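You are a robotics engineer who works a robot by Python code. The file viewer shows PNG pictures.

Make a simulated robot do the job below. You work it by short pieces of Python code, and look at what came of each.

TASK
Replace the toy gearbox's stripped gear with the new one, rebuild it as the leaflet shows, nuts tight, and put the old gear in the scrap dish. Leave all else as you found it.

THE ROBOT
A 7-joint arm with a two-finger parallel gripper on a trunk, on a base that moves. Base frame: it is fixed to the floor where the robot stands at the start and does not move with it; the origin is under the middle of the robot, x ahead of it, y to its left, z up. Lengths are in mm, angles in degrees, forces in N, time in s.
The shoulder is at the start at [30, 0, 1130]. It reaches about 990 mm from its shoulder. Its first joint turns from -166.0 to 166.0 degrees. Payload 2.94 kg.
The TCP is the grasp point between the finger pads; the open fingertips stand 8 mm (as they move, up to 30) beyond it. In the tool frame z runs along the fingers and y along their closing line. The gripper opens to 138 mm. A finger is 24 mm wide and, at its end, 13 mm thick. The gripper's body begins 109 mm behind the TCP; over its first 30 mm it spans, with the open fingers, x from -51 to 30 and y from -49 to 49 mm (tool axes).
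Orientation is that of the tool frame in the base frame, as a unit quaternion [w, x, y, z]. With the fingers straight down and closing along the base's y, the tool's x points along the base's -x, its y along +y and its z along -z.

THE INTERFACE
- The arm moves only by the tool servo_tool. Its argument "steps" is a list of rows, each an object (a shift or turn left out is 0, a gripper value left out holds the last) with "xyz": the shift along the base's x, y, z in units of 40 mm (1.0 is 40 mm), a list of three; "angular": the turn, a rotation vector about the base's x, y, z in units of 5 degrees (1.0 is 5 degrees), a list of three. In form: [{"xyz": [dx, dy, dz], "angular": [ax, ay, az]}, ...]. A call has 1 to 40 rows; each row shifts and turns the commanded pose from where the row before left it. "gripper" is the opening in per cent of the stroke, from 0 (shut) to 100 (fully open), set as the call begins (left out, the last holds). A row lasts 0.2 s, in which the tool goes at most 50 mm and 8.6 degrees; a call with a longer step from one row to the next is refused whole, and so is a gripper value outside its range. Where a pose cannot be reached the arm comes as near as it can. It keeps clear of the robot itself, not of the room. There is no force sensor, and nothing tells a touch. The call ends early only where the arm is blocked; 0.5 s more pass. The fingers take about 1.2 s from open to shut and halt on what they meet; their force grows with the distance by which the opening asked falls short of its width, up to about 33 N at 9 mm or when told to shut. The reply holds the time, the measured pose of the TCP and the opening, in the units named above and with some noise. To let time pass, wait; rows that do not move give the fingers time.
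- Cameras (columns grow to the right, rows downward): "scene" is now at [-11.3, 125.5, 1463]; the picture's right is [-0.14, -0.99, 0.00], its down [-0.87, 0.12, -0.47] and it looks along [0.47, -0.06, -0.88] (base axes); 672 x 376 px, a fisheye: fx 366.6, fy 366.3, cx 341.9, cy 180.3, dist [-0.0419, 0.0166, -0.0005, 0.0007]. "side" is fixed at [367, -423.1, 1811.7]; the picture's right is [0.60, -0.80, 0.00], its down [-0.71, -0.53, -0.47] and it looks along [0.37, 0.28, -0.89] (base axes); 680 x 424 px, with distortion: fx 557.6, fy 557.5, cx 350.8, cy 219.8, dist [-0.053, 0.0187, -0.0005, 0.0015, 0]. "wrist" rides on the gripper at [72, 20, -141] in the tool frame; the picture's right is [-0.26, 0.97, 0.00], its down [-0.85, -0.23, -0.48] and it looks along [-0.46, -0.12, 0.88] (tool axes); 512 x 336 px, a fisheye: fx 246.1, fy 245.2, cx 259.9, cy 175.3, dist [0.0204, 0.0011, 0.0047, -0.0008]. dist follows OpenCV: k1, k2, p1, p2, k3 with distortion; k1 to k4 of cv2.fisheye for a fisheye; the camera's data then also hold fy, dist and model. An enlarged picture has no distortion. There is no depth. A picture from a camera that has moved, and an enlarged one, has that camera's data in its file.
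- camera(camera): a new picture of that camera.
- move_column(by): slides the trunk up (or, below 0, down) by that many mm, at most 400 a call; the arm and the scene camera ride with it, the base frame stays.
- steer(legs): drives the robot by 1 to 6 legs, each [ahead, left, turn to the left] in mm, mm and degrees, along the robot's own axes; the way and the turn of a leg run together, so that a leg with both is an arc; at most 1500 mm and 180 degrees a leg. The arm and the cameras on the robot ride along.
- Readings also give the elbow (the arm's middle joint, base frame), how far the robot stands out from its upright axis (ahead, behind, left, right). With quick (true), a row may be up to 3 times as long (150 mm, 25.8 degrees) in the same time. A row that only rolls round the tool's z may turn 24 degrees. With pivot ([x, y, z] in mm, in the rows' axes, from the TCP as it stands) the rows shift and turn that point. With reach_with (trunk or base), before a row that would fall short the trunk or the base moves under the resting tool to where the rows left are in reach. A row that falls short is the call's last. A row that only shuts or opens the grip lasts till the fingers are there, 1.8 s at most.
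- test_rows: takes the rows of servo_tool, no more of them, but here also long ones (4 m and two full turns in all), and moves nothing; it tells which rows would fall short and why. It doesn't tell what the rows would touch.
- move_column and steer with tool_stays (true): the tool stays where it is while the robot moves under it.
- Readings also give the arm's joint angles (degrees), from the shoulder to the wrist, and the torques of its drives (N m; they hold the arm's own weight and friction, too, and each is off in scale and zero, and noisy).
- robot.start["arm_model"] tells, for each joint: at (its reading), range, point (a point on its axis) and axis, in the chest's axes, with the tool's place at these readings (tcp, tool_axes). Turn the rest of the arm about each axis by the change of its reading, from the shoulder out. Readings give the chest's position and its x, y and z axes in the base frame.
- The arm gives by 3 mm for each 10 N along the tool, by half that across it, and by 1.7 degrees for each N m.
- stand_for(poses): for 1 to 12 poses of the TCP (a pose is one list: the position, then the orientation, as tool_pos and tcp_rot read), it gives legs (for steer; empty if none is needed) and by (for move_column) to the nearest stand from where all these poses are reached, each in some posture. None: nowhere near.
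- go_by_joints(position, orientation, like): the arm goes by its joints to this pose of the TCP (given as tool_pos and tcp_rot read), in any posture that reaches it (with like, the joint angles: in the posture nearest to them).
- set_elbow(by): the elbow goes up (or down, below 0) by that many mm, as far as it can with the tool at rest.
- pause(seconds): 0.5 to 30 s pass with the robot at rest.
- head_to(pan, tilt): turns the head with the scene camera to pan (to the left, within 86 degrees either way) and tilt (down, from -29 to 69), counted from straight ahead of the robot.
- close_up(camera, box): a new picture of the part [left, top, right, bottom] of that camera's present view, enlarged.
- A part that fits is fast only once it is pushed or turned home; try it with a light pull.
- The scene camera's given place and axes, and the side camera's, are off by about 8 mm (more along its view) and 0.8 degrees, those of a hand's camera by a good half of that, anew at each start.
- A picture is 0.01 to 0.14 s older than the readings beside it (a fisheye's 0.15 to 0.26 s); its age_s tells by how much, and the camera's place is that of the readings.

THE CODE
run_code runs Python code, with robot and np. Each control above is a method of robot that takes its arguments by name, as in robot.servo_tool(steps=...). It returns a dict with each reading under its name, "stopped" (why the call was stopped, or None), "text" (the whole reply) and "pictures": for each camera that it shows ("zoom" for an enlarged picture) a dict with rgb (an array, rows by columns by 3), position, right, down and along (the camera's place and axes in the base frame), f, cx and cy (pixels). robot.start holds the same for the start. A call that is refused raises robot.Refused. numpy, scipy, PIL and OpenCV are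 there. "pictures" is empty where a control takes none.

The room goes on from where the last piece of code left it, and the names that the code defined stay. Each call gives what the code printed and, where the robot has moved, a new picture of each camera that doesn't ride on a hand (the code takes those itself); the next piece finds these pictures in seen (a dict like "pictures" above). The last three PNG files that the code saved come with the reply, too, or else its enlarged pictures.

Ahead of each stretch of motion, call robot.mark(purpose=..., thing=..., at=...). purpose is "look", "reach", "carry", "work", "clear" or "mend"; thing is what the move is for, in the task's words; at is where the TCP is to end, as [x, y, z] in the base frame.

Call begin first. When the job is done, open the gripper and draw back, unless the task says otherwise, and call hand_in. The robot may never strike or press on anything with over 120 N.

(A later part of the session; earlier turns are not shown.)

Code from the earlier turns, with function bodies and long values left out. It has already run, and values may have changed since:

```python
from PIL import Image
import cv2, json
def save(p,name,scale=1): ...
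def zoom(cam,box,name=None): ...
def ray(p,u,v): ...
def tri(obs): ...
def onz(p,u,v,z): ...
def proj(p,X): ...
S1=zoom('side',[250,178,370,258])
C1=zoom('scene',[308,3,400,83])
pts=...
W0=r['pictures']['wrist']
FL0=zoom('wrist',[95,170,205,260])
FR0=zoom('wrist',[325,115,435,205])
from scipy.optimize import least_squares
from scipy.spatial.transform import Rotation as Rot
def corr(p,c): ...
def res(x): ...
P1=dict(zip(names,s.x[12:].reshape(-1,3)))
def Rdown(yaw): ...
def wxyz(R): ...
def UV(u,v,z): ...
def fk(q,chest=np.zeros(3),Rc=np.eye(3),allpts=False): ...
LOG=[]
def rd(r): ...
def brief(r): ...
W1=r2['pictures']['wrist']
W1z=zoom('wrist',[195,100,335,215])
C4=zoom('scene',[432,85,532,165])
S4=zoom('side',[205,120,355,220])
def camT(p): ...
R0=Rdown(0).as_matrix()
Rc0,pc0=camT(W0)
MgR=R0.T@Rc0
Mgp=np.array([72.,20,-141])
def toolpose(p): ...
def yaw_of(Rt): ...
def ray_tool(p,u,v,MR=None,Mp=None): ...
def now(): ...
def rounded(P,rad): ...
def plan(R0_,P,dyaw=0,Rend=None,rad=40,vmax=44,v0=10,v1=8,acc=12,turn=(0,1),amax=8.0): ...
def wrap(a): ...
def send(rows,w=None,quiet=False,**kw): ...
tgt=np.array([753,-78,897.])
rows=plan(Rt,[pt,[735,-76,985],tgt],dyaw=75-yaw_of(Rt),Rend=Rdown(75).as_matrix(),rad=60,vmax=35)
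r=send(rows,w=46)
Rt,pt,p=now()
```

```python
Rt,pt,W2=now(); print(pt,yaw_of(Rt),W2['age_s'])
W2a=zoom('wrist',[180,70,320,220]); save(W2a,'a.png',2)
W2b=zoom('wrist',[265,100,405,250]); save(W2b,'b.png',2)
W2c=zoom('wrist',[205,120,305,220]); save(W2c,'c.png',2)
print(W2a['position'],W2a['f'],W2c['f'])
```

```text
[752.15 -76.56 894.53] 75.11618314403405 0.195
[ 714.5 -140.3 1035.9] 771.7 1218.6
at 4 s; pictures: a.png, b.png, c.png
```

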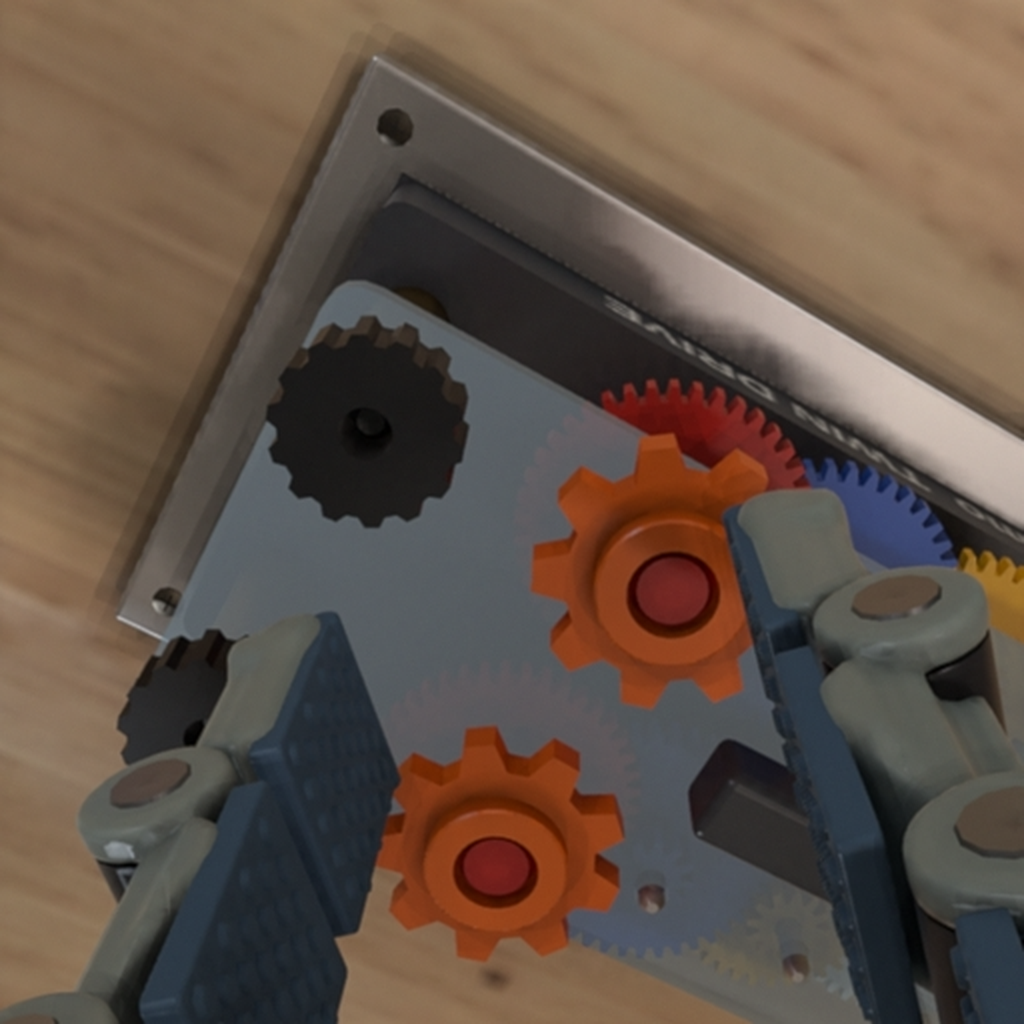

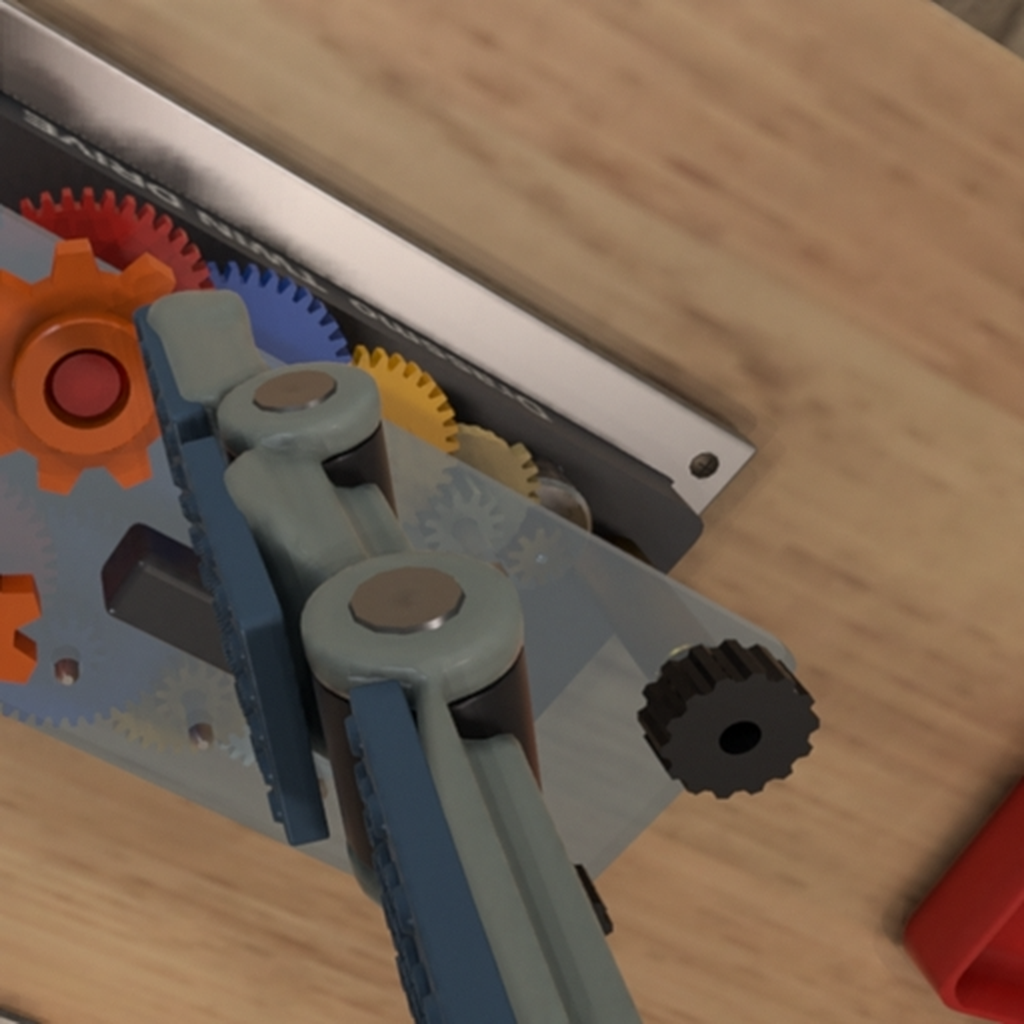

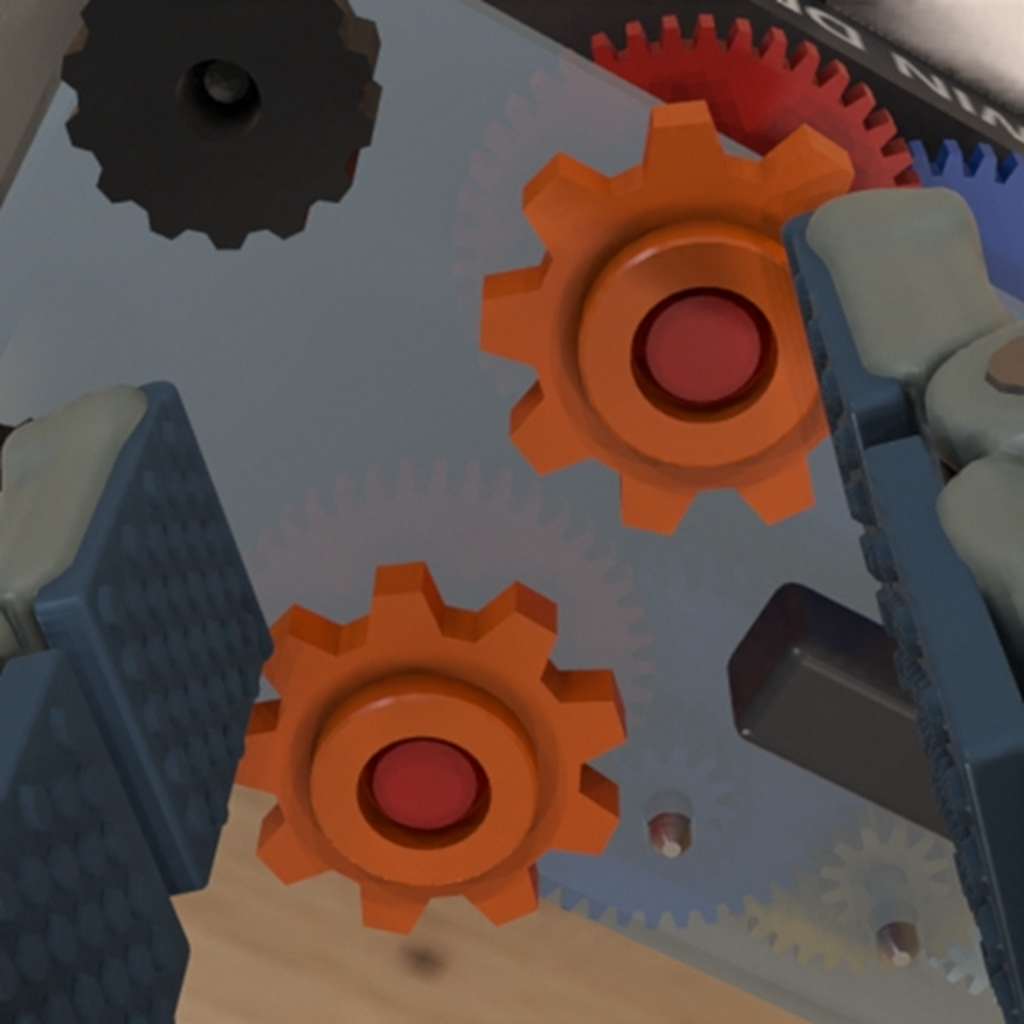

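```python
def h(uv,s=2): return np.array([uv[0]/s-(0.5-0.5/s),uv[1]/s-(0.5-0.5/s)])
OBS=[]  # (name, cam, pic, uv, sigma)
def add(cam,p,d,sig=0.7,s=2):
    for k,uv in d.items(): OBS.append((k,cam,p,h(uv,s),sig*(2.5 if k=='knot' else 1)))
add('side',S1,{k:v[0] for k,v in pts.items()}); add('scene',C1,{k:v[1] for k,v in pts.items()})
add('side',S1,{'knot':(772,75),'scrFR':(1207,321),'baseFR':(1250,292),'motF':(387,246)}); add('scene',C1,{'scrFL':(126,921),'knot':(385,599)})
add('scene',C4,{'nutFL':(304,538),'nutNL':(360,740),'nutFR':(1114,502),'nutNR':(1192,701),'sprN':(970,711),'scrNL':(193,1047),'scrFL':(106,684),'pinF1':(503,564),'pinF2':(616,562),'pinF3':(745,555),'pinN3':(812,753),'baseNL':(166,1084),'knot':(491,502)})
add('wrist',W1z,{'scrNL':(882,255),'scrNR':(80,425),'baseNL':(909,216),'baseNR':(42,399),'nutNL':(896,476),'nutFL':(919,685),'nutNR':(110,631),'nutFR':(178,823),'sprN':(314,589),'sprF':(369,785),'pinN1':(673,498),'pinN2':(563,521),'pinN3':(439,545),'pinF1':(708,697),'pinF2':(603,716),'pinF3':(487,738),'motN':(747,436),'motF':(777,630),'knot':(567,819)},0.5)
add('wrist',W2a,{'scrNR':(395,127),'baseNR':(376,57),'scrFR':(166,601),'baseFR':(118,618),'nutNR':(367,431),'sprN':(673,595),'sprF':(496,872),'pinF3':(651,906),'pinF2':(797,976),'knot':(492,978)},0.6)
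add('wrist',W2b,{'scrNL':(704,464),'baseNL':(756,451),'nutNL':(740,737),'motN':(541,558),'pinF3':(66,678),'pinF2':(203,743)},0.6)
add('wrist',W2c,{'sprN':(703,355),'sprF':(424,793),'nutNR':(219,98),'pinF3':(671,849),'pinF2':(901,959),'knot':(422,961)},0.8)
# finger observations: (feature, side, width key, pic, uv)
FOB=[('cap',-1,138,FL0,h((328,497))),('cap',1,138,FR0,h((600,457))),('cap',-1,45.8,W2a,h((150,783))),('cap',1,45.8,W2a,h((897,598))),('cap',1,45.8,W2b,h((295,390))),
     ('cap2',1,45.8,W2b,h((406,599))),
     ('tipA',-1,138,FL0,h((664,241))),('tipB',-1,138,FL0,h((769,435))),('tipA',1,138,FR0,h((218,354))),('tipB',1,138,FR0,h((235,588))),
     ('tipA',-1,45.8,W2c,h((170,383))),('tipB',-1,45.8,W2c,h((273,652))),('tipA',1,45.8,W2c,h((785,226)))]
FOB=[f for f in FOB if f[0]!='cap2']
def cc(p,c):
    Rc,pc=camT(p); R=Rc@Rot.from_rotvec(np.radians(c[3:])).as_matrix()
    q={k:v for k,v in p.items()}; q['position']=pc+Rc@c[:3]; q['right'],q['down'],q['along']=R.T
    return q
GROUPS=[['nutFL','nutNL','nutFR','nutNR'],['sprF','sprN'],['pinF1','pinF2','pinF3','pinN1','pinN2','pinN3'],['scrNL','scrNR','scrFR','scrFL','baseNL','baseNR','baseFR'],['motN','motF']]
def run_ba(init=None,verbose=True):
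    nm=sorted(set(o[0] for o in OBS)); ws=sorted(set(f[2] for f in FOB if f[2]!=138))
    X0=[]
    for k in nm:
        o=[(p,*uv) for kk,c,p,uv,s in OBS if kk==k]; X0.append(tri(o)[0] if len(o)>1 else P1[k])
    ci={'side':0,'scene':1,'wrist':2}
    pics={}
    for o in OBS: pics[id(o[2])]=(o[1],o[2])
    def unpack(x): return x[:18].reshape(3,6),x[18:24],dict(zip(ws,x[24:24+len(ws)])),dict(zip(nm,x[24+len(ws):].reshape(-1,3)))
    def res(x,det=False):
        cs,fg,Z,X=unpack(x); Z[138]=0; out=[];D=[]
        Q={i:cc(p,cs[ci[c]]) for i,(c,p) in pics.items()}
        for k,c,p,uv,s in OBS:
            e=proj(Q[id(p)],X[k])-uv; out+=list(e/s); D.append((k,c,e))
        MR=MgR@Rot.from_rotvec(np.radians(cs[2,3:])).as_matrix(); Mp=Mgp+MgR@cs[2,:3]
        for k,sd,w,p,uv in FOB:
            if k=='cap': P=np.array([fg[0],sd*(w/2+fg[1]),fg[2]+Z[w]])
            else: P=np.array([fg[3]*(1 if k=='tipA' else -1),sd*(w/2+fg[4]),fg[5]+Z[w]])
            c=MR.T@(P-Mp); e=np.array([p['cx']+p['f']*c[0]/c[2],p['cy']+p['f']*c[1]/c[2]])-uv
            out+=list(e/(0.8 if k=='cap' else 1.5)); D.append((k,(sd,w),e))
        out+=[(fg[5]-8)/0.5,(fg[4]-0.5)/1]
        for i,(a,b) in enumerate([(8,.6),(8,.6),(4,.4)]): out+=list(cs[i,:3]/a)+list(cs[i,3:]/b)
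        for g in GROUPS:
            z=np.array([X[k][2] for k in g if k in X]); out+=list((z-z.mean())/0.2)
        return D if det else np.array(out)
    x0=np.r_[np.zeros(18),[13,10,-28,11,0.5,8],[20]*len(ws),np.array(X0).ravel()]
    s=least_squares(res,x0,loss='soft_l1',x_scale='jac')
    cov=np.linalg.pinv(s.jac.T@s.jac); sd=np.sqrt(np.diag(cov))
    cs,fg,Z,X=unpack(s.x)
    if verbose:
        print('cost',s.cost,len(s.fun)); print(cs); print('sd wrist',sd[12:18]); print('fg',fg,Z)
        print('mount',Mgp+MgR@cs[2,:3])
        for k in nm: print(k,X[k],end=' | ')
        print()
        for k,c,e in res(s.x,True):
            if np.linalg.norm(e)>1.3: print('  res',k,c,e)
    return cs,fg,Z,X
CAL,FG,ZW,PX=run_ba()
```

```text
cost 50.045191417756755 253
[[ 3.36 -0.16  9.14  0.02 -0.86  0.03]
 [ 9.1   0.47 -6.21 -0.67  0.36 -1.16]
 [ 1.54 -5.07 -0.09  0.28  0.48  0.27]]
sd wrist [0.2  0.32 0.72 0.05 0.06 0.05]
fg [ 13.61  14.1  -28.63  12.06   0.71   7.98] {45.8: np.float64(21.324489309336546)}
mount [  75.94   22.66 -138.67]
baseFR [841.65 -86.26 770.21] | baseNL [639.2   42.44 770.12] | baseNR [ 746.87 -142.16  770.07] | knot [828.72  25.01 761.69] | motF [732.86  41.35 810.  ] | motN [689.76  15.77 810.  ] | nutFL [720.12  62.65 847.13] | nutFR [804.63 -82.27 847.09] | nutNL [677.05  37.43 846.98] | nutNR [ 761.28 -107.34  847.08] | pinF1 [742.94  23.94 835.34] | pinF2 [754.85   3.18 835.22] | pinF3 [768.49 -20.14 835.2 ] | pinN1 [699.93  -1.19 835.2 ] | pinN2 [712.1  -21.82 835.15] | pinN3 [725.64 -45.24 835.08] | scrFL [731.9   87.54 770.23] | scrFR [831.74 -84.26 770.24] | scrNL [649.65  40.1  770.43] | scrNR [ 750.27 -131.81  770.32] | sprF [781.78 -43.55 846.3 ] | sprN [739.05 -68.65 846.27] | 
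  res baseNR side [-1.8  -0.18]
  res nutNR scene [1.28 0.81]
  res baseNR scene [-0.62 -2.01]
  res knot side [1.52 0.75]
  res baseFR side [-2.35 -0.11]
  res baseNR wrist [ 0.08 -1.5 ]
  res pinF2 wrist [-0.21 -1.39]
  res tipA (1, 138) [-1.    1.33]
at 4 s; pictures: none, as the robot has not moved
```

```python
def W(p): return cc(p,CAL[2])
def fit_circle_axis(p,uvs,c,z0,s=2):
    q=W(p)
    def f(x): return [np.linalg.norm(onz(q,*h(uv,s),x[0])[:2]-c[:2])-x[1] for uv in uvs]
    s_=least_squares(f,[z0,15]); return s_.x,np.round(s_.fun,2)
print(fit_circle_axis(W2c,[(376,593),(427,590),(617,696),(626,739),(617,818),(603,853),(537,912),(496,926),(410,934),(364,925),(287,885),(258,850)],PX['sprF'],843))
def circle(c,r,z=None,n=72):
    a=np.linspace(0,2*np.pi,n+1); return np.stack([c[0]+r*np.cos(a),c[1]+r*np.sin(a),np.full(n+1,c[2] if z is None else z)],1)
def overlay(p,curves,name,s=2,cam='wrist',gain=1.0):
    q=cc(p,CAL[{'side':0,'scene':1,'wrist':2}[cam]])
    im=cv2.resize(np.ascontiguousarray(p['rgb']).astype(np.uint8),None,fx=s,fy=s,interpolation=cv2.INTER_CUBIC)
    if gain!=1: im=(255*(im/255.)**(1/gain)).astype(np.uint8)
    cols=[(0,255,0),(0,255,255),(255,255,0),(255,0,255),(255,255,255)]
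    for i,cv_ in enumerate(curves):
        uv=(proj(q,np.atleast_2d(cv_))+0.5)*s-0.5
        if len(uv)==1: cv2.drawMarker(im,tuple(int(round(a)) for a in uv[0]),cols[i%5],cv2.MARKER_CROSS,12,1)
        else: cv2.polylines(im,[np.round(uv*16).astype(np.int32)],False,cols[i%5],1,cv2.LINE_AA,4)
    Image.fromarray(im).save(name)
e1=(PX['nutFR']+PX['nutNR']-PX['nutFL']-PX['nutNL']); e1[2]=0; e1/=np.linalg.norm(e1); e2=np.array([-e1[1],e1[0],0])
GC=(PX['nutFR']+PX['nutNR']+PX['nutFL']+PX['nutNL'])/4; YG=np.degrees(np.arctan2(e2[1],e2[0])); print(GC,YG)
for k in PX: print(k,np.round([(PX[k]-GC)@e1,(PX[k]-GC)@e2,PX[k][2]],2),end=' | ')
print()
# handle and plate points
S1c=cc(S1,CAL[0]);C1c=cc(C1,CAL[1]);C4c=cc(C4,CAL[1])
def g(x): return np.round([(x-GC)@e1,(x-GC)@e2,x[2]],2)
print('handle top near-right',g(tri([(W(W2c),*h((797,651))),(W(W1z),*h((439,645)))])[0]))
print('handle top far-right',g(tri([(W(W2c),*h((745,733))),(W(W1z),*h((447,688)))])[0]))
print('handle top near-left',g(tri([(C1c,*h((573,603))),(S1c,*h((487,296))),(C4c,*h((583,646)))])[0]))
print('pinF3 at plate',g(tri([(W(W2c),*h((670,828))),(W(W1z),*h((487,731)))])[0]))
overlay(W2c,[circle(PX['sprF'],19,843),circle(PX['sprF'],19,838),circle(PX['sprF'],10.5,846.3),circle(PX['nutNR'],13,847),circle(PX['sprN'],19,843)],'a.png')
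```

```text
(array([842.09,  18.91]), array([ 0.03, -0.09,  0.36, -0.12, -0.26,  0.15,  0.35,  0.1 ,  0.04, -0.03, -0.08, -0.46]))
[740.77 -22.38 847.07] 30.221237161672374
baseFR [105.97  55.01 770.21] | baseNL [-107.14  -55.14  770.12] | baseNR [106.56 -55.02 770.07] | knot [  3.32  99.85 761.69] | motF [-59.06  25.24 810.  ] | motN [-58.64 -24.88 810.  ] | nutFL [-83.87  24.95 847.13] | nutFR [ 83.89  25.04 847.09] | nutNL [-83.75 -24.95 846.98] | nutNR [ 83.73 -25.04 847.08] | pinF1 [-38.93  25.18 835.34] | pinF2 [-15.    25.04 835.22] | pinF3 [ 12.02  25.07 835.2 ] | pinN1 [-38.87 -24.62 835.2 ] | pinN2 [-14.92 -24.5  835.15] | pinN3 [ 12.14 -24.58 835.08] | scrFL [-99.45  47.66 770.23] | scrFR [ 99.26  47.46 770.24] | scrNL [-99.86 -47.29 770.43] | scrNR [ 99.34 -46.87 770.32] | sprF [ 38.93  24.79 846.3 ] | sprN [ 39.12 -24.78 846.27] | 
handle top near-right [ 16.49  -4.35 843.74]
handle top far-right [ 16.85   4.59 846.24]
handle top near-left [-30.96  -3.23 845.37]
pinF3 at plate [ 12.04  24.83 832.44]
at 4 s; pictures: a.png
```

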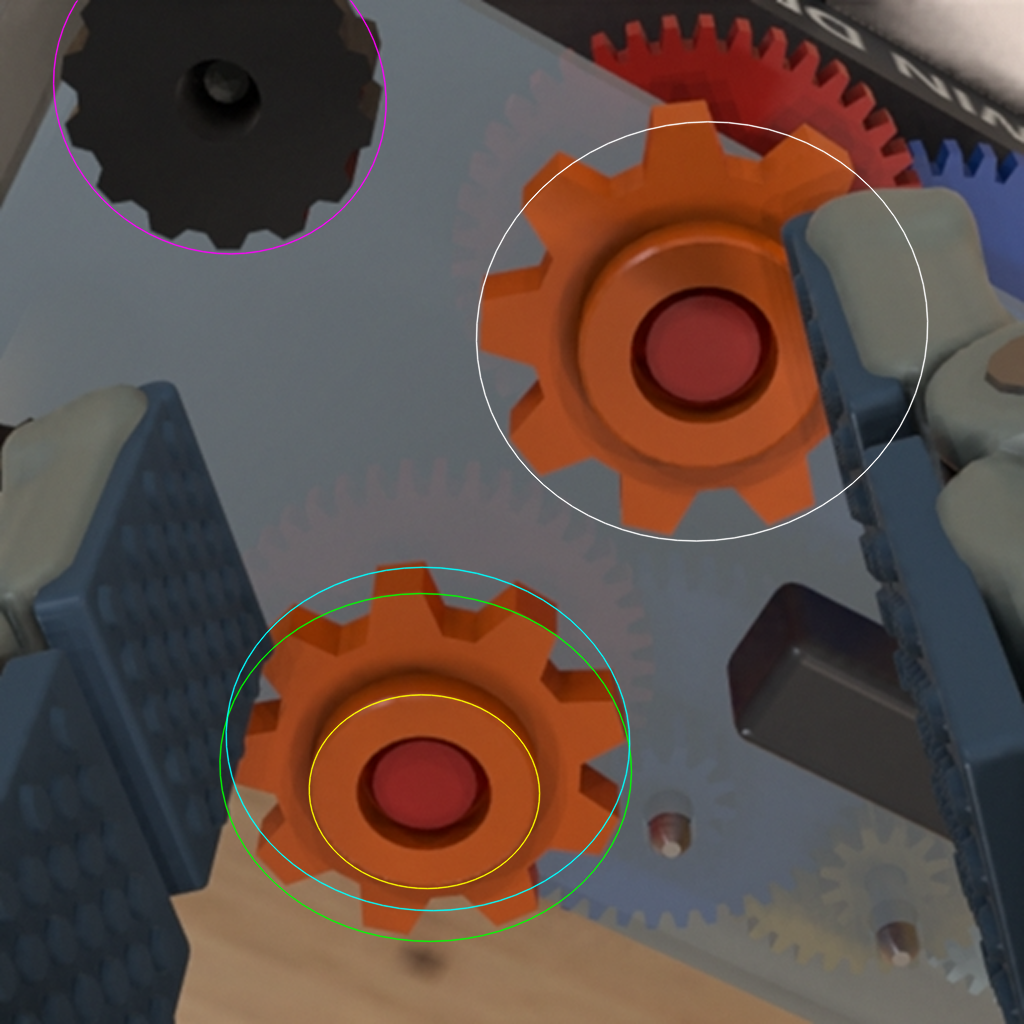

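```python
def G(a,b,z): return np.array([*(GC[:2]+a*e1[:2]+b*e2[:2]),z])
def state(r=None):
    Rt,pt,p=now(); print('TCP',pt,'g',g(pt),'yaw',round(yaw_of(Rt),2),'tilt',np.degrees(Rt[:2,2]).round(2)); return Rt,pt,p
Rt,pt,_=now()
tgt=G(39,-25,867.5)
rows=plan(Rt,[pt,tgt+[0,0,16],tgt],dyaw=0,Rend=Rdown(75).as_matrix(),rad=10,vmax=14,v0=6,v1=3,acc=4)
robot.mark(purpose='reach',thing='near orange sprocket',at=tgt.tolist())
r=send(rows); print(len(rows),tgt)
Rt,pt,p=state()
W3=zoom('wrist',[205,110,315,220])
overlay(W3,[circle(G(39,-25,842),18.8),circle(G(39,-25,846.3),10.2),circle(G(39,25,846.3),10.2)],'a.png')
```

```text
t 5.5 pos [738.9, -68.7, 868.5] rot [0.003, -0.609, 0.793, 0.002] w 45.8 stopped None
   q [55.6, 39.4, 17.2, 103.2, -16.4, 39.8, -71.1] tau [0.05, -18.53, 2.01, -4.89, -0.07, 0.0, -0.05] chest [224.5, -10.1, 1129.2]
5 [738.8  -68.66 867.5 ]
TCP [739.25 -69.99 867.73] g [ 40.37 -25.28 867.73] yaw 75.07 tilt [0.03 0.36]
at 6 s; pictures: scene, side, a.png
```

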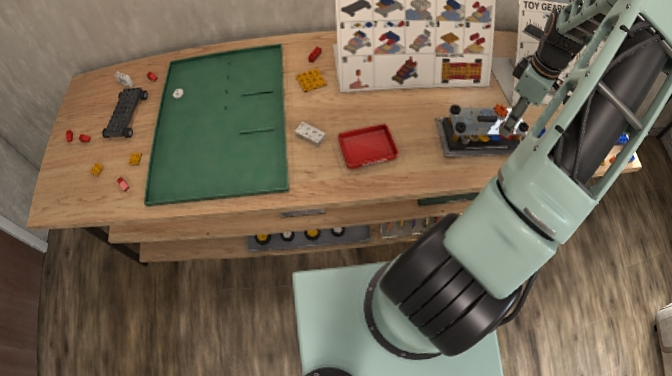

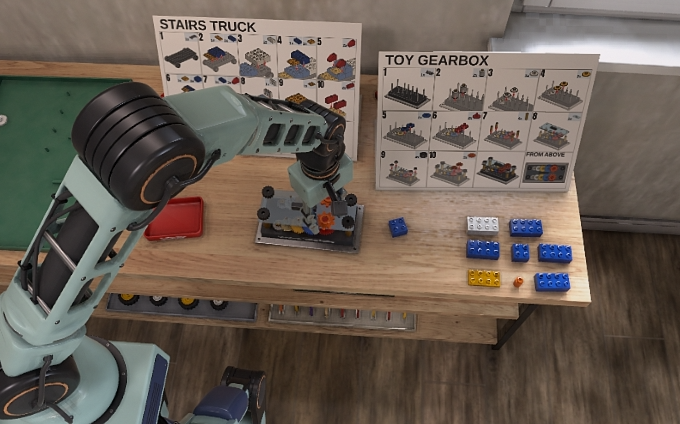

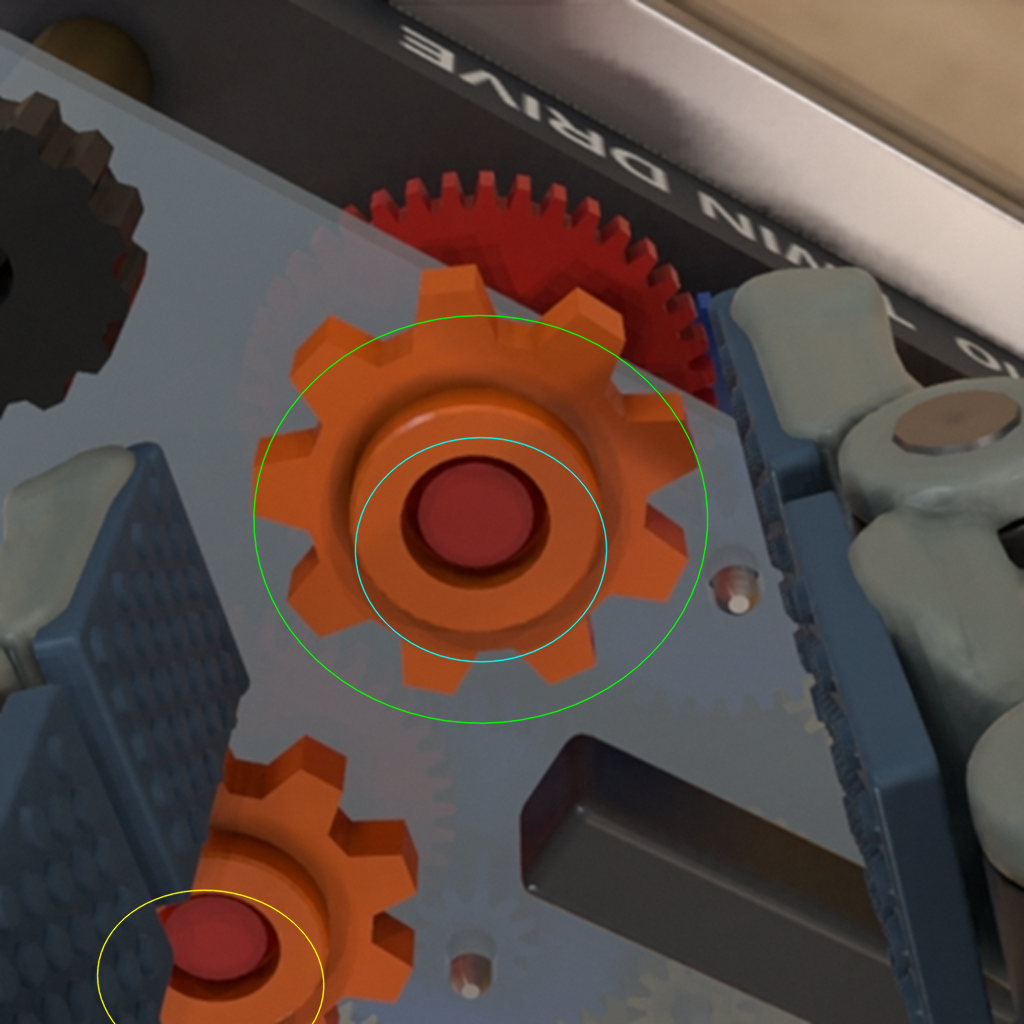

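```python
def fkr(r):
    pos,Rt=fk(r['joint angles'],np.array(r['chest position']),np.array(r['chest axes']).T); return Rt,pos
for r_ in [robot.start]+LOG:
    Rf,pf=fkr(r_); print(r_['time_s'],'fk',pf,round(yaw_of(Rf),2),np.degrees(Rf[:2,2]),'read',r_['tool_pos'])
r=rd(robot.pause(seconds=0.5)); brief(r)
Rf,pf=fkr(r); print('fk',pf,round(yaw_of(Rf),2),np.degrees(Rf[:2,2]))
Rt,pt,p=state()
W3b=zoom('wrist',[205,110,315,220])
overlay(W3b,[circle(G(39,-25,842),18.8),circle(G(39,-25,846.3),10.2),circle(G(39,25,846.3),10.2)],'a.png')
a=cv2.cvtColor(W3['rgb'],cv2.COLOR_RGB2GRAY).astype(np.float32);b=cv2.cvtColor(W3b['rgb'],cv2.COLOR_RGB2GRAY).astype(np.float32)
print(cv2.phaseCorrelate(a[100:360,120:350],b[100:360,120:350]))
```

```text
0.0 fk [ 328.06 -280.89 1030.61] 0.04 [-0.01 -0.01] read [327.5, -280.2, 1030.5]
2.1 fk [ 653.    -65.19 1029.87] 33.36 [ 0.   -0.01] read [650.2, -64.3, 1029.6]
4.3 fk [752.36 -76.32 894.95] 75.14 [ 0.04 -0.31] read [750.8, -76.0, 895.1]
5.5 fk [738.58 -69.21 867.31] 75.04 [0.11 0.4 ] read [738.9, -68.7, 868.5]
t 6.0 pos [738.9, -68.8, 868.9] rot [0.003, -0.608, 0.794, 0.001] w 45.8 stopped None
   q [55.6, 39.3, 17.2, 103.2, -16.4, 39.8, -71.1] tau [-0.4, -18.71, 1.91, -5.13, 0.06, 0.05, -0.04] chest [224.4, -10.1, 1129.2]
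fk [738.9  -69.38 868.15] 75.04 [0.2  0.36]
TCP [739.25 -70.11 868.15] g [ 40.47 -25.34 868.15] yaw 75.06 tilt [0.07 0.36]
((0.41950019791131865, -0.16679274299181657), 0.12007533909362039)
at 6 s; pictures: scene, side, a.png
```

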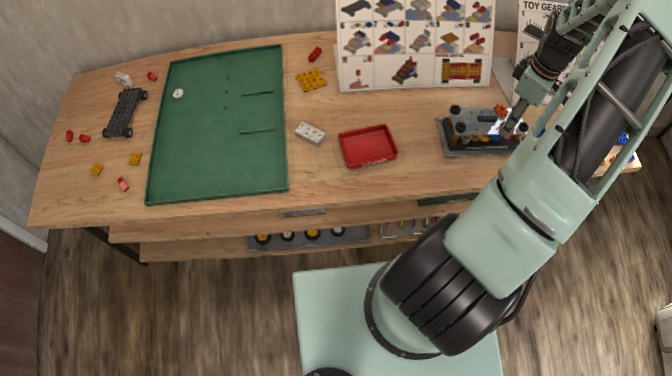

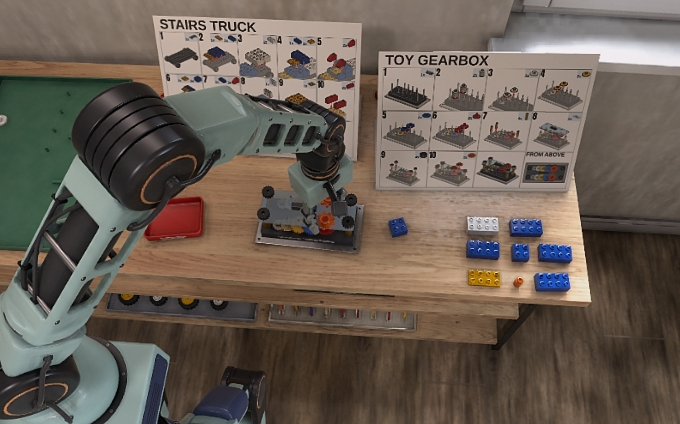

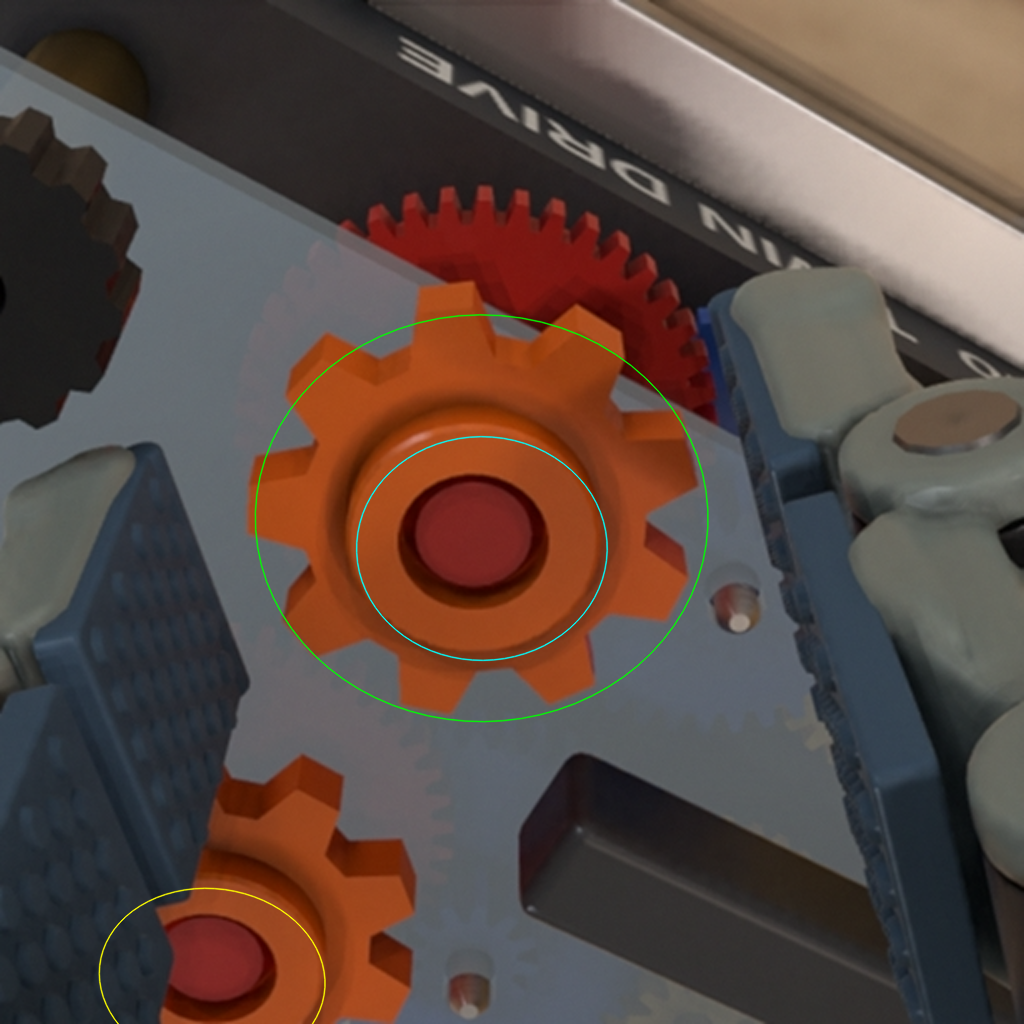

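```python
W3c=zoom('wrist',[150,50,290,190]); save(W3c,'a.png',2)
W3d=zoom('wrist',[290,130,430,270]); save(W3d,'b.png',2)
```

```text
at 6 s; pictures: a.png, b.png
```

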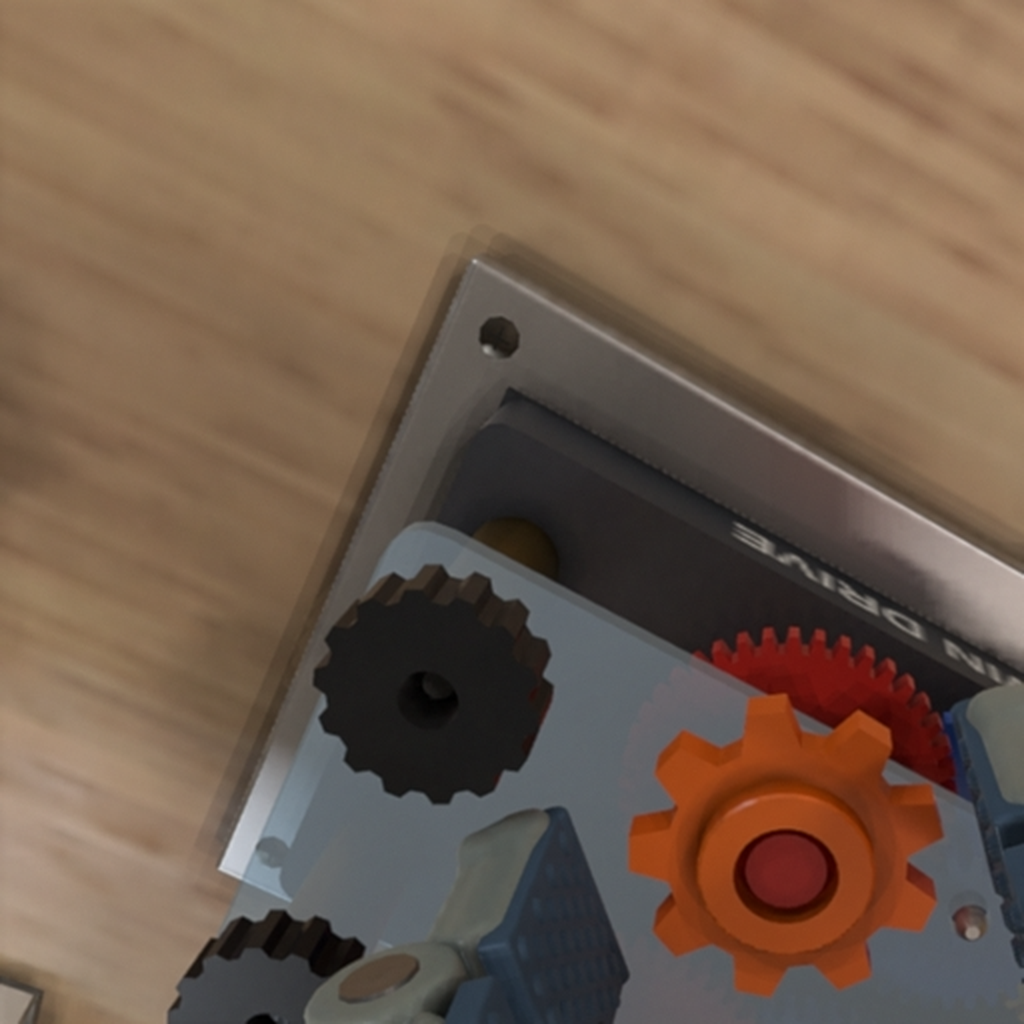

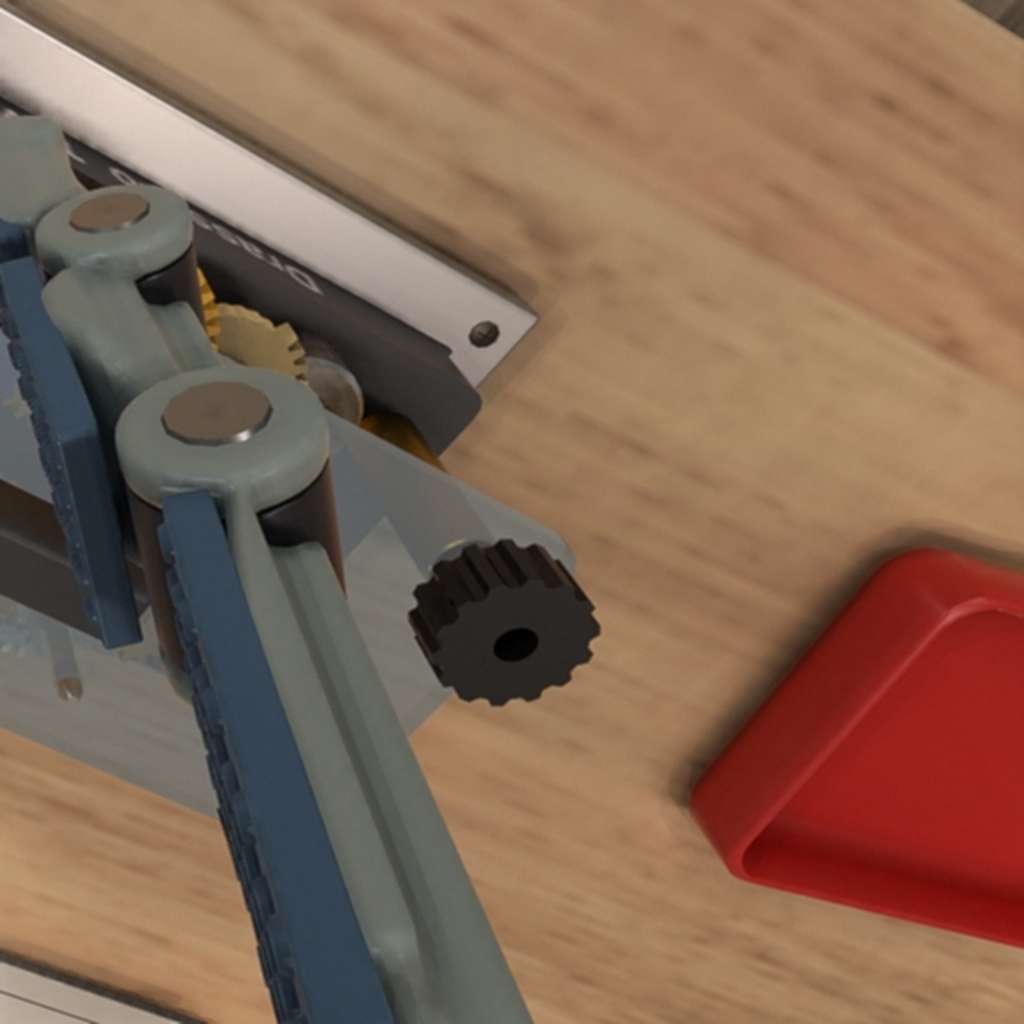

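```python
add('wrist',W3b,{'sprN':(473.5,542),'pinN3':(738,623),'pinF3':(469,1010)},0.7)
add('wrist',W3c,{'scrNR':(499,337),'baseNR':(475,260),'scrFR':(272,852),'baseFR':(219,869),'nutNR':(428,699),'sprN':(786,875),'pinN3':(972,933)},0.6)
add('wrist',W3d,{'scrNL':(483,333),'baseNL':(539,319),'nutNL':(516,644),'pinF1':(68,696)},0.6)
FOB+= [('cap',1,45.8,W3b,h((957,421))),('cap',-1,45.8,W3c,h((379,977))),('cap',1,45.8,W3d,h((109,212)))]
def vkey(cam,p): return (cam,)+tuple(np.round(p['position'],1))
VS={vkey('wrist',W1z):(2,.2),vkey('wrist',W2a):(4,.6),vkey('wrist',W3b):(.5,.07),vkey('scene',C4):(2,.2)}
MP=dict(a=84,b=25,zn=77,u0=-59,u1=-39,u2=-15,u3=12,u4=39,zp=65,zs=76,zm=40,sa=99.5,sb=47.3,ca=107,cb=55,ku=3,kv=100,kz=-8)
def model(m):
    X={}
    for f,sv in (('N',-1),('F',1)):
        for l,su in (('L',-1),('R',1)):
            X['nut'+f+l]=(su*m['a'],sv*m['b'],m['zn']); X['scr'+f+l]=(su*m['sa'],sv*m['sb'],0); X['base'+f+l]=(su*m['ca'],sv*m['cb'],0)
        for i in (1,2,3): X['pin%s%d'%(f,i)]=(m['u%d'%i],sv*m['b'],m['zp'])
        X['spr'+f]=(m['u4'],sv*m['b'],m['zs']); X['mot'+f]=(m['u0'],sv*m['b'],m['zm'])
    X['knot']=(m['ku'],m['kv'],m['kz'])
    return {k:np.array(v,float) for k,v in X.items()}
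EXTRA={}  # further model points: name -> function of the parameter dict
def vpose(p,cam,cs,dv):
    q=cc(p,cs)
    if dv is not None:
        R=Rot.from_rotvec(np.radians(dv[3:])).as_matrix(); c=toolpose(p)[1] if cam=='wrist' else q['position']
        q['position']=c+R@(q['position']-c)+dv[:3]
        for a in ('right','down','along'): q[a]=R@q[a]
    return q
def run_ba2(verbose=True):
    global CAL,FG,ZW,MP,GP,DV
    mk=list(MP); vs=list(VS); ws=sorted(set(f[2] for f in FOB if f[2]!=138)); ci={'side':0,'scene':1,'wrist':2}
    pics={id(o[2]):(o[1],o[2]) for o in OBS}
    def unpack(x):
        i=0
        def take(n):
            nonlocal i; i+=n; return x[i-n:i]
        return take(18).reshape(3,6),take(6),dict(zip(ws,take(len(ws)))),dict(zip(mk,take(len(mk)))),take(4),dict(zip(vs,take(6*len(vs)).reshape(-1,6)))
    def res(x,det=False):
        cs,fg,Z,m,gp,dv=unpack(x); Z[138]=0; out=[];D=[]
        Rg=Rot.from_euler('z',gp[3]-90,degrees=True).as_matrix()
        Xm=model(m); Xm.update({k:np.array(f(m),float) for k,f in EXTRA.items()})
        X={k:gp[:3]+Rg@v for k,v in Xm.items()}
        Q={i:vpose(p,c,cs[ci[c]],dv.get(vkey(c,p))) for i,(c,p) in pics.items()}
        for k,c,p,uv,s in OBS:
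            e=proj(Q[id(p)],X[k])-uv; out+=list(e/s); D.append((k,c,e))
        MR=MgR@Rot.from_rotvec(np.radians(cs[2,3:])).as_matrix(); Mp=Mgp+MgR@cs[2,:3]
        for k,sd,w,p,uv in FOB:
            if k=='cap': P=np.array([fg[0],sd*(w/2+fg[1]),fg[2]+Z[w]])
            else: P=np.array([fg[3]*(1 if k=='tipA' else -1),sd*(w/2+fg[4]),fg[5]+Z[w]])
            c=MR.T@(P-Mp); e=np.array([p['cx']+p['f']*c[0]/c[2],p['cy']+p['f']*c[1]/c[2]])-uv
            out+=list(e/(0.8 if k=='cap' else 1.5)); D.append((k,(sd,w),e))
        out+=[(fg[5]-8)/0.5,(fg[4]-0.5)/1,(m['u4']-m['u0']-98)/0.3]
        for i,(a,b) in enumerate([(8,.6),(8,.6),(4,.4)]): out+=list(cs[i,:3]/a)+list(cs[i,3:]/b)
        for k in vs: out+=list(dv[k][:3]/VS[k][0])+list(dv[k][3:]/VS[k][1])
        return D if det else np.array(out)
    x0=np.r_[CAL.ravel(),FG,[ZW.get(w,21) for w in ws],[MP[k] for k in mk],GP,np.zeros(6*len(vs))]
    s=least_squares(res,x0,loss='soft_l1',x_scale='jac')
    sd=np.sqrt(np.diag(np.linalg.pinv(s.jac.T@s.jac)))
    CAL,FG,ZW,MP,GP,DV=unpack(s.x); SD=unpack(sd)
    if verbose:
        print('cost',round(s.cost,1),len(s.fun)); print(CAL); print('sd wrist',SD[0][2]); print('fg',FG,{k:round(float(v),2) for k,v in ZW.items()})
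        print('mount',Mgp+MgR@CAL[2,:3]); print({k:round(float(v),2) for k,v in MP.items()}); print('GP',GP,SD[4])
        for k in vs: print([float(a) for a in k[1:]],DV[k])
        for k,c,e in res(s.x,True):
            if np.linalg.norm(e)>1.5: print('  res',k,c,e)
def setG():
    global GC,e1,e2,YG,ZB
    GC=GP[:3].copy(); YG=GP[3]; e2=np.array([np.cos(np.radians(YG)),np.sin(np.radians(YG)),0]); e1=np.array([e2[1],-e2[0],0]); ZB=GP[2]
GP=np.array([740.8,-22.4,770.2,30.2])
run_ba2(); setG()
print('TCP in gearbox frame',g(pt+DV[vkey('wrist',W3b)][:3]),'sprocket top',ZB+MP['zs'])
```

```text
cost 61.1 291
[[-1.79 -1.15  5.01 -0.08 -0.54  0.01]
 [ 9.85  2.19 -9.43 -0.72  0.34 -1.19]
 [ 2.86 -4.72  0.08  0.42  0.06  0.26]]
sd wrist [0.31 0.46 0.76 0.12 0.1  0.05]
fg [ 13.32  14.31 -28.35  12.04   0.76   7.98] {45.8: 21.73}
mount [  75.22   23.84 -138.69]
{'a': 84.12, 'b': 25.02, 'zn': 77.25, 'u0': -58.91, 'u1': -39.02, 'u2': -15.06, 'u3': 12.02, 'u4': 39.06, 'zp': 65.69, 'zs': 76.6, 'zm': 40.05, 'sa': 100.13, 'sb': 47.54, 'ca': 107.35, 'cb': 55.43, 'ku': 3.77, 'kv': 100.62, 'kz': -9.33}
GP [741.38 -22.71 767.66  30.25] [0.55 0.66 1.19 0.1 ]
[583.0, -89.2, 1172.3] [ 0.83  1.48 -0.79 -0.12  0.17  0.07]
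[714.5, -140.3, 1035.9] [ 0.23 -0.86 -0.04 -0.04  0.19  0.09]
[701.2, -135.4, 1008.7] [-0.03 -0.08  0.04  0.01 -0.02 -0.02]
[145.4, 88.8, 1463.0] [ 0.62  0.36 -0.28  0.04  0.02  0.1 ]
  res baseNR side [-1.51 -0.29]
  res baseNR scene [-0.37 -2.53]
  res pinN3 wrist [ 0.3 -1.8]
  res pinF1 wrist [1.93 1.22]
  res tipB (1, 138) [1.8  0.99]
TCP in gearbox frame [ 39.92 -25.78 868.19] sprocket top 844.259420898733
at 6 s; pictures: none, as the robot has not moved
```

```python
ZERO={'xyz':[0,0,0]}
def shift(d,n=1): return [{'xyz':[float(a)/40/n for a in d]} for _ in range(n)]
Rt,pt,_=now()
tgt=G(39,-25,865.3)
robot.mark(purpose='reach',thing='near orange sprocket',at=tgt.tolist())
r=send(shift(tgt-pt))
r=send([ZERO],w=27)
Rt,pt,p=state()
W4=zoom('wrist',[205,110,315,220])
overlay(W4,[circle(G(39,-25,840.1),18.8),circle(G(39,-25,844.3),10.2)],'a.png')
robot.mark(purpose='work',thing='near orange sprocket',at=(pt+[0,0,24]).tolist())
r=send(shift([0,0,3])+shift([0,0,12],3)+shift([0,0,9],1)+[ZERO])
Rt,pt,p=state()
W5=zoom('wrist',[205,110,315,220]); save(W5,'b.png',2)
C5=zoom('scene',[480,90,540,150]); save(C5,'c.png',1.5)
```

```text
t 6.7 pos [740.0, -67.8, 865.3] rot [0.003, -0.608, 0.794, 0.001] w 45.8 stopped None
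   q [55.3, 39.7, 17.1, 103.1, -16.6, 39.5, -70.8] tau [0.27, -18.82, 1.62, -4.87, 0.05, 0.01, -0.06] chest [224.4, -10.1, 1129.2]
t 7.4 pos [740.1, -67.8, 865.3] rot [0.003, -0.608, 0.794, 0.001] w 34.6 stopped None
   q [55.3, 39.7, 17.1, 103.1, -16.6, 39.5, -70.8] tau [-0.27, -18.83, 1.81, -5.14, -0.01, 0.04, -0.05] chest [224.4, -10.1, 1129.2]
TCP [739.91 -67.82 865.39] g [ 38.23 -23.99 865.39] yaw 75.03 tilt [0.2 0.4]
t 8.8 pos [738.2, -67.8, 890.8] rot [0.003, -0.608, 0.794, 0.001] w 34.6 stopped None
   q [56.1, 36.8, 18.0, 103.3, -15.5, 42.2, -71.6] tau [0.18, -18.8, 2.16, -5.38, 0.1, 0.16, -0.11] chest [224.6, -10.1, 1129.2]
TCP [738.87 -67.35 890.38] g [ 37.3  -24.66 890.38] yaw 75.06 tilt [0.07 0.47]
at 9 s; pictures: scene, side, a.png, b.png, c.png
```

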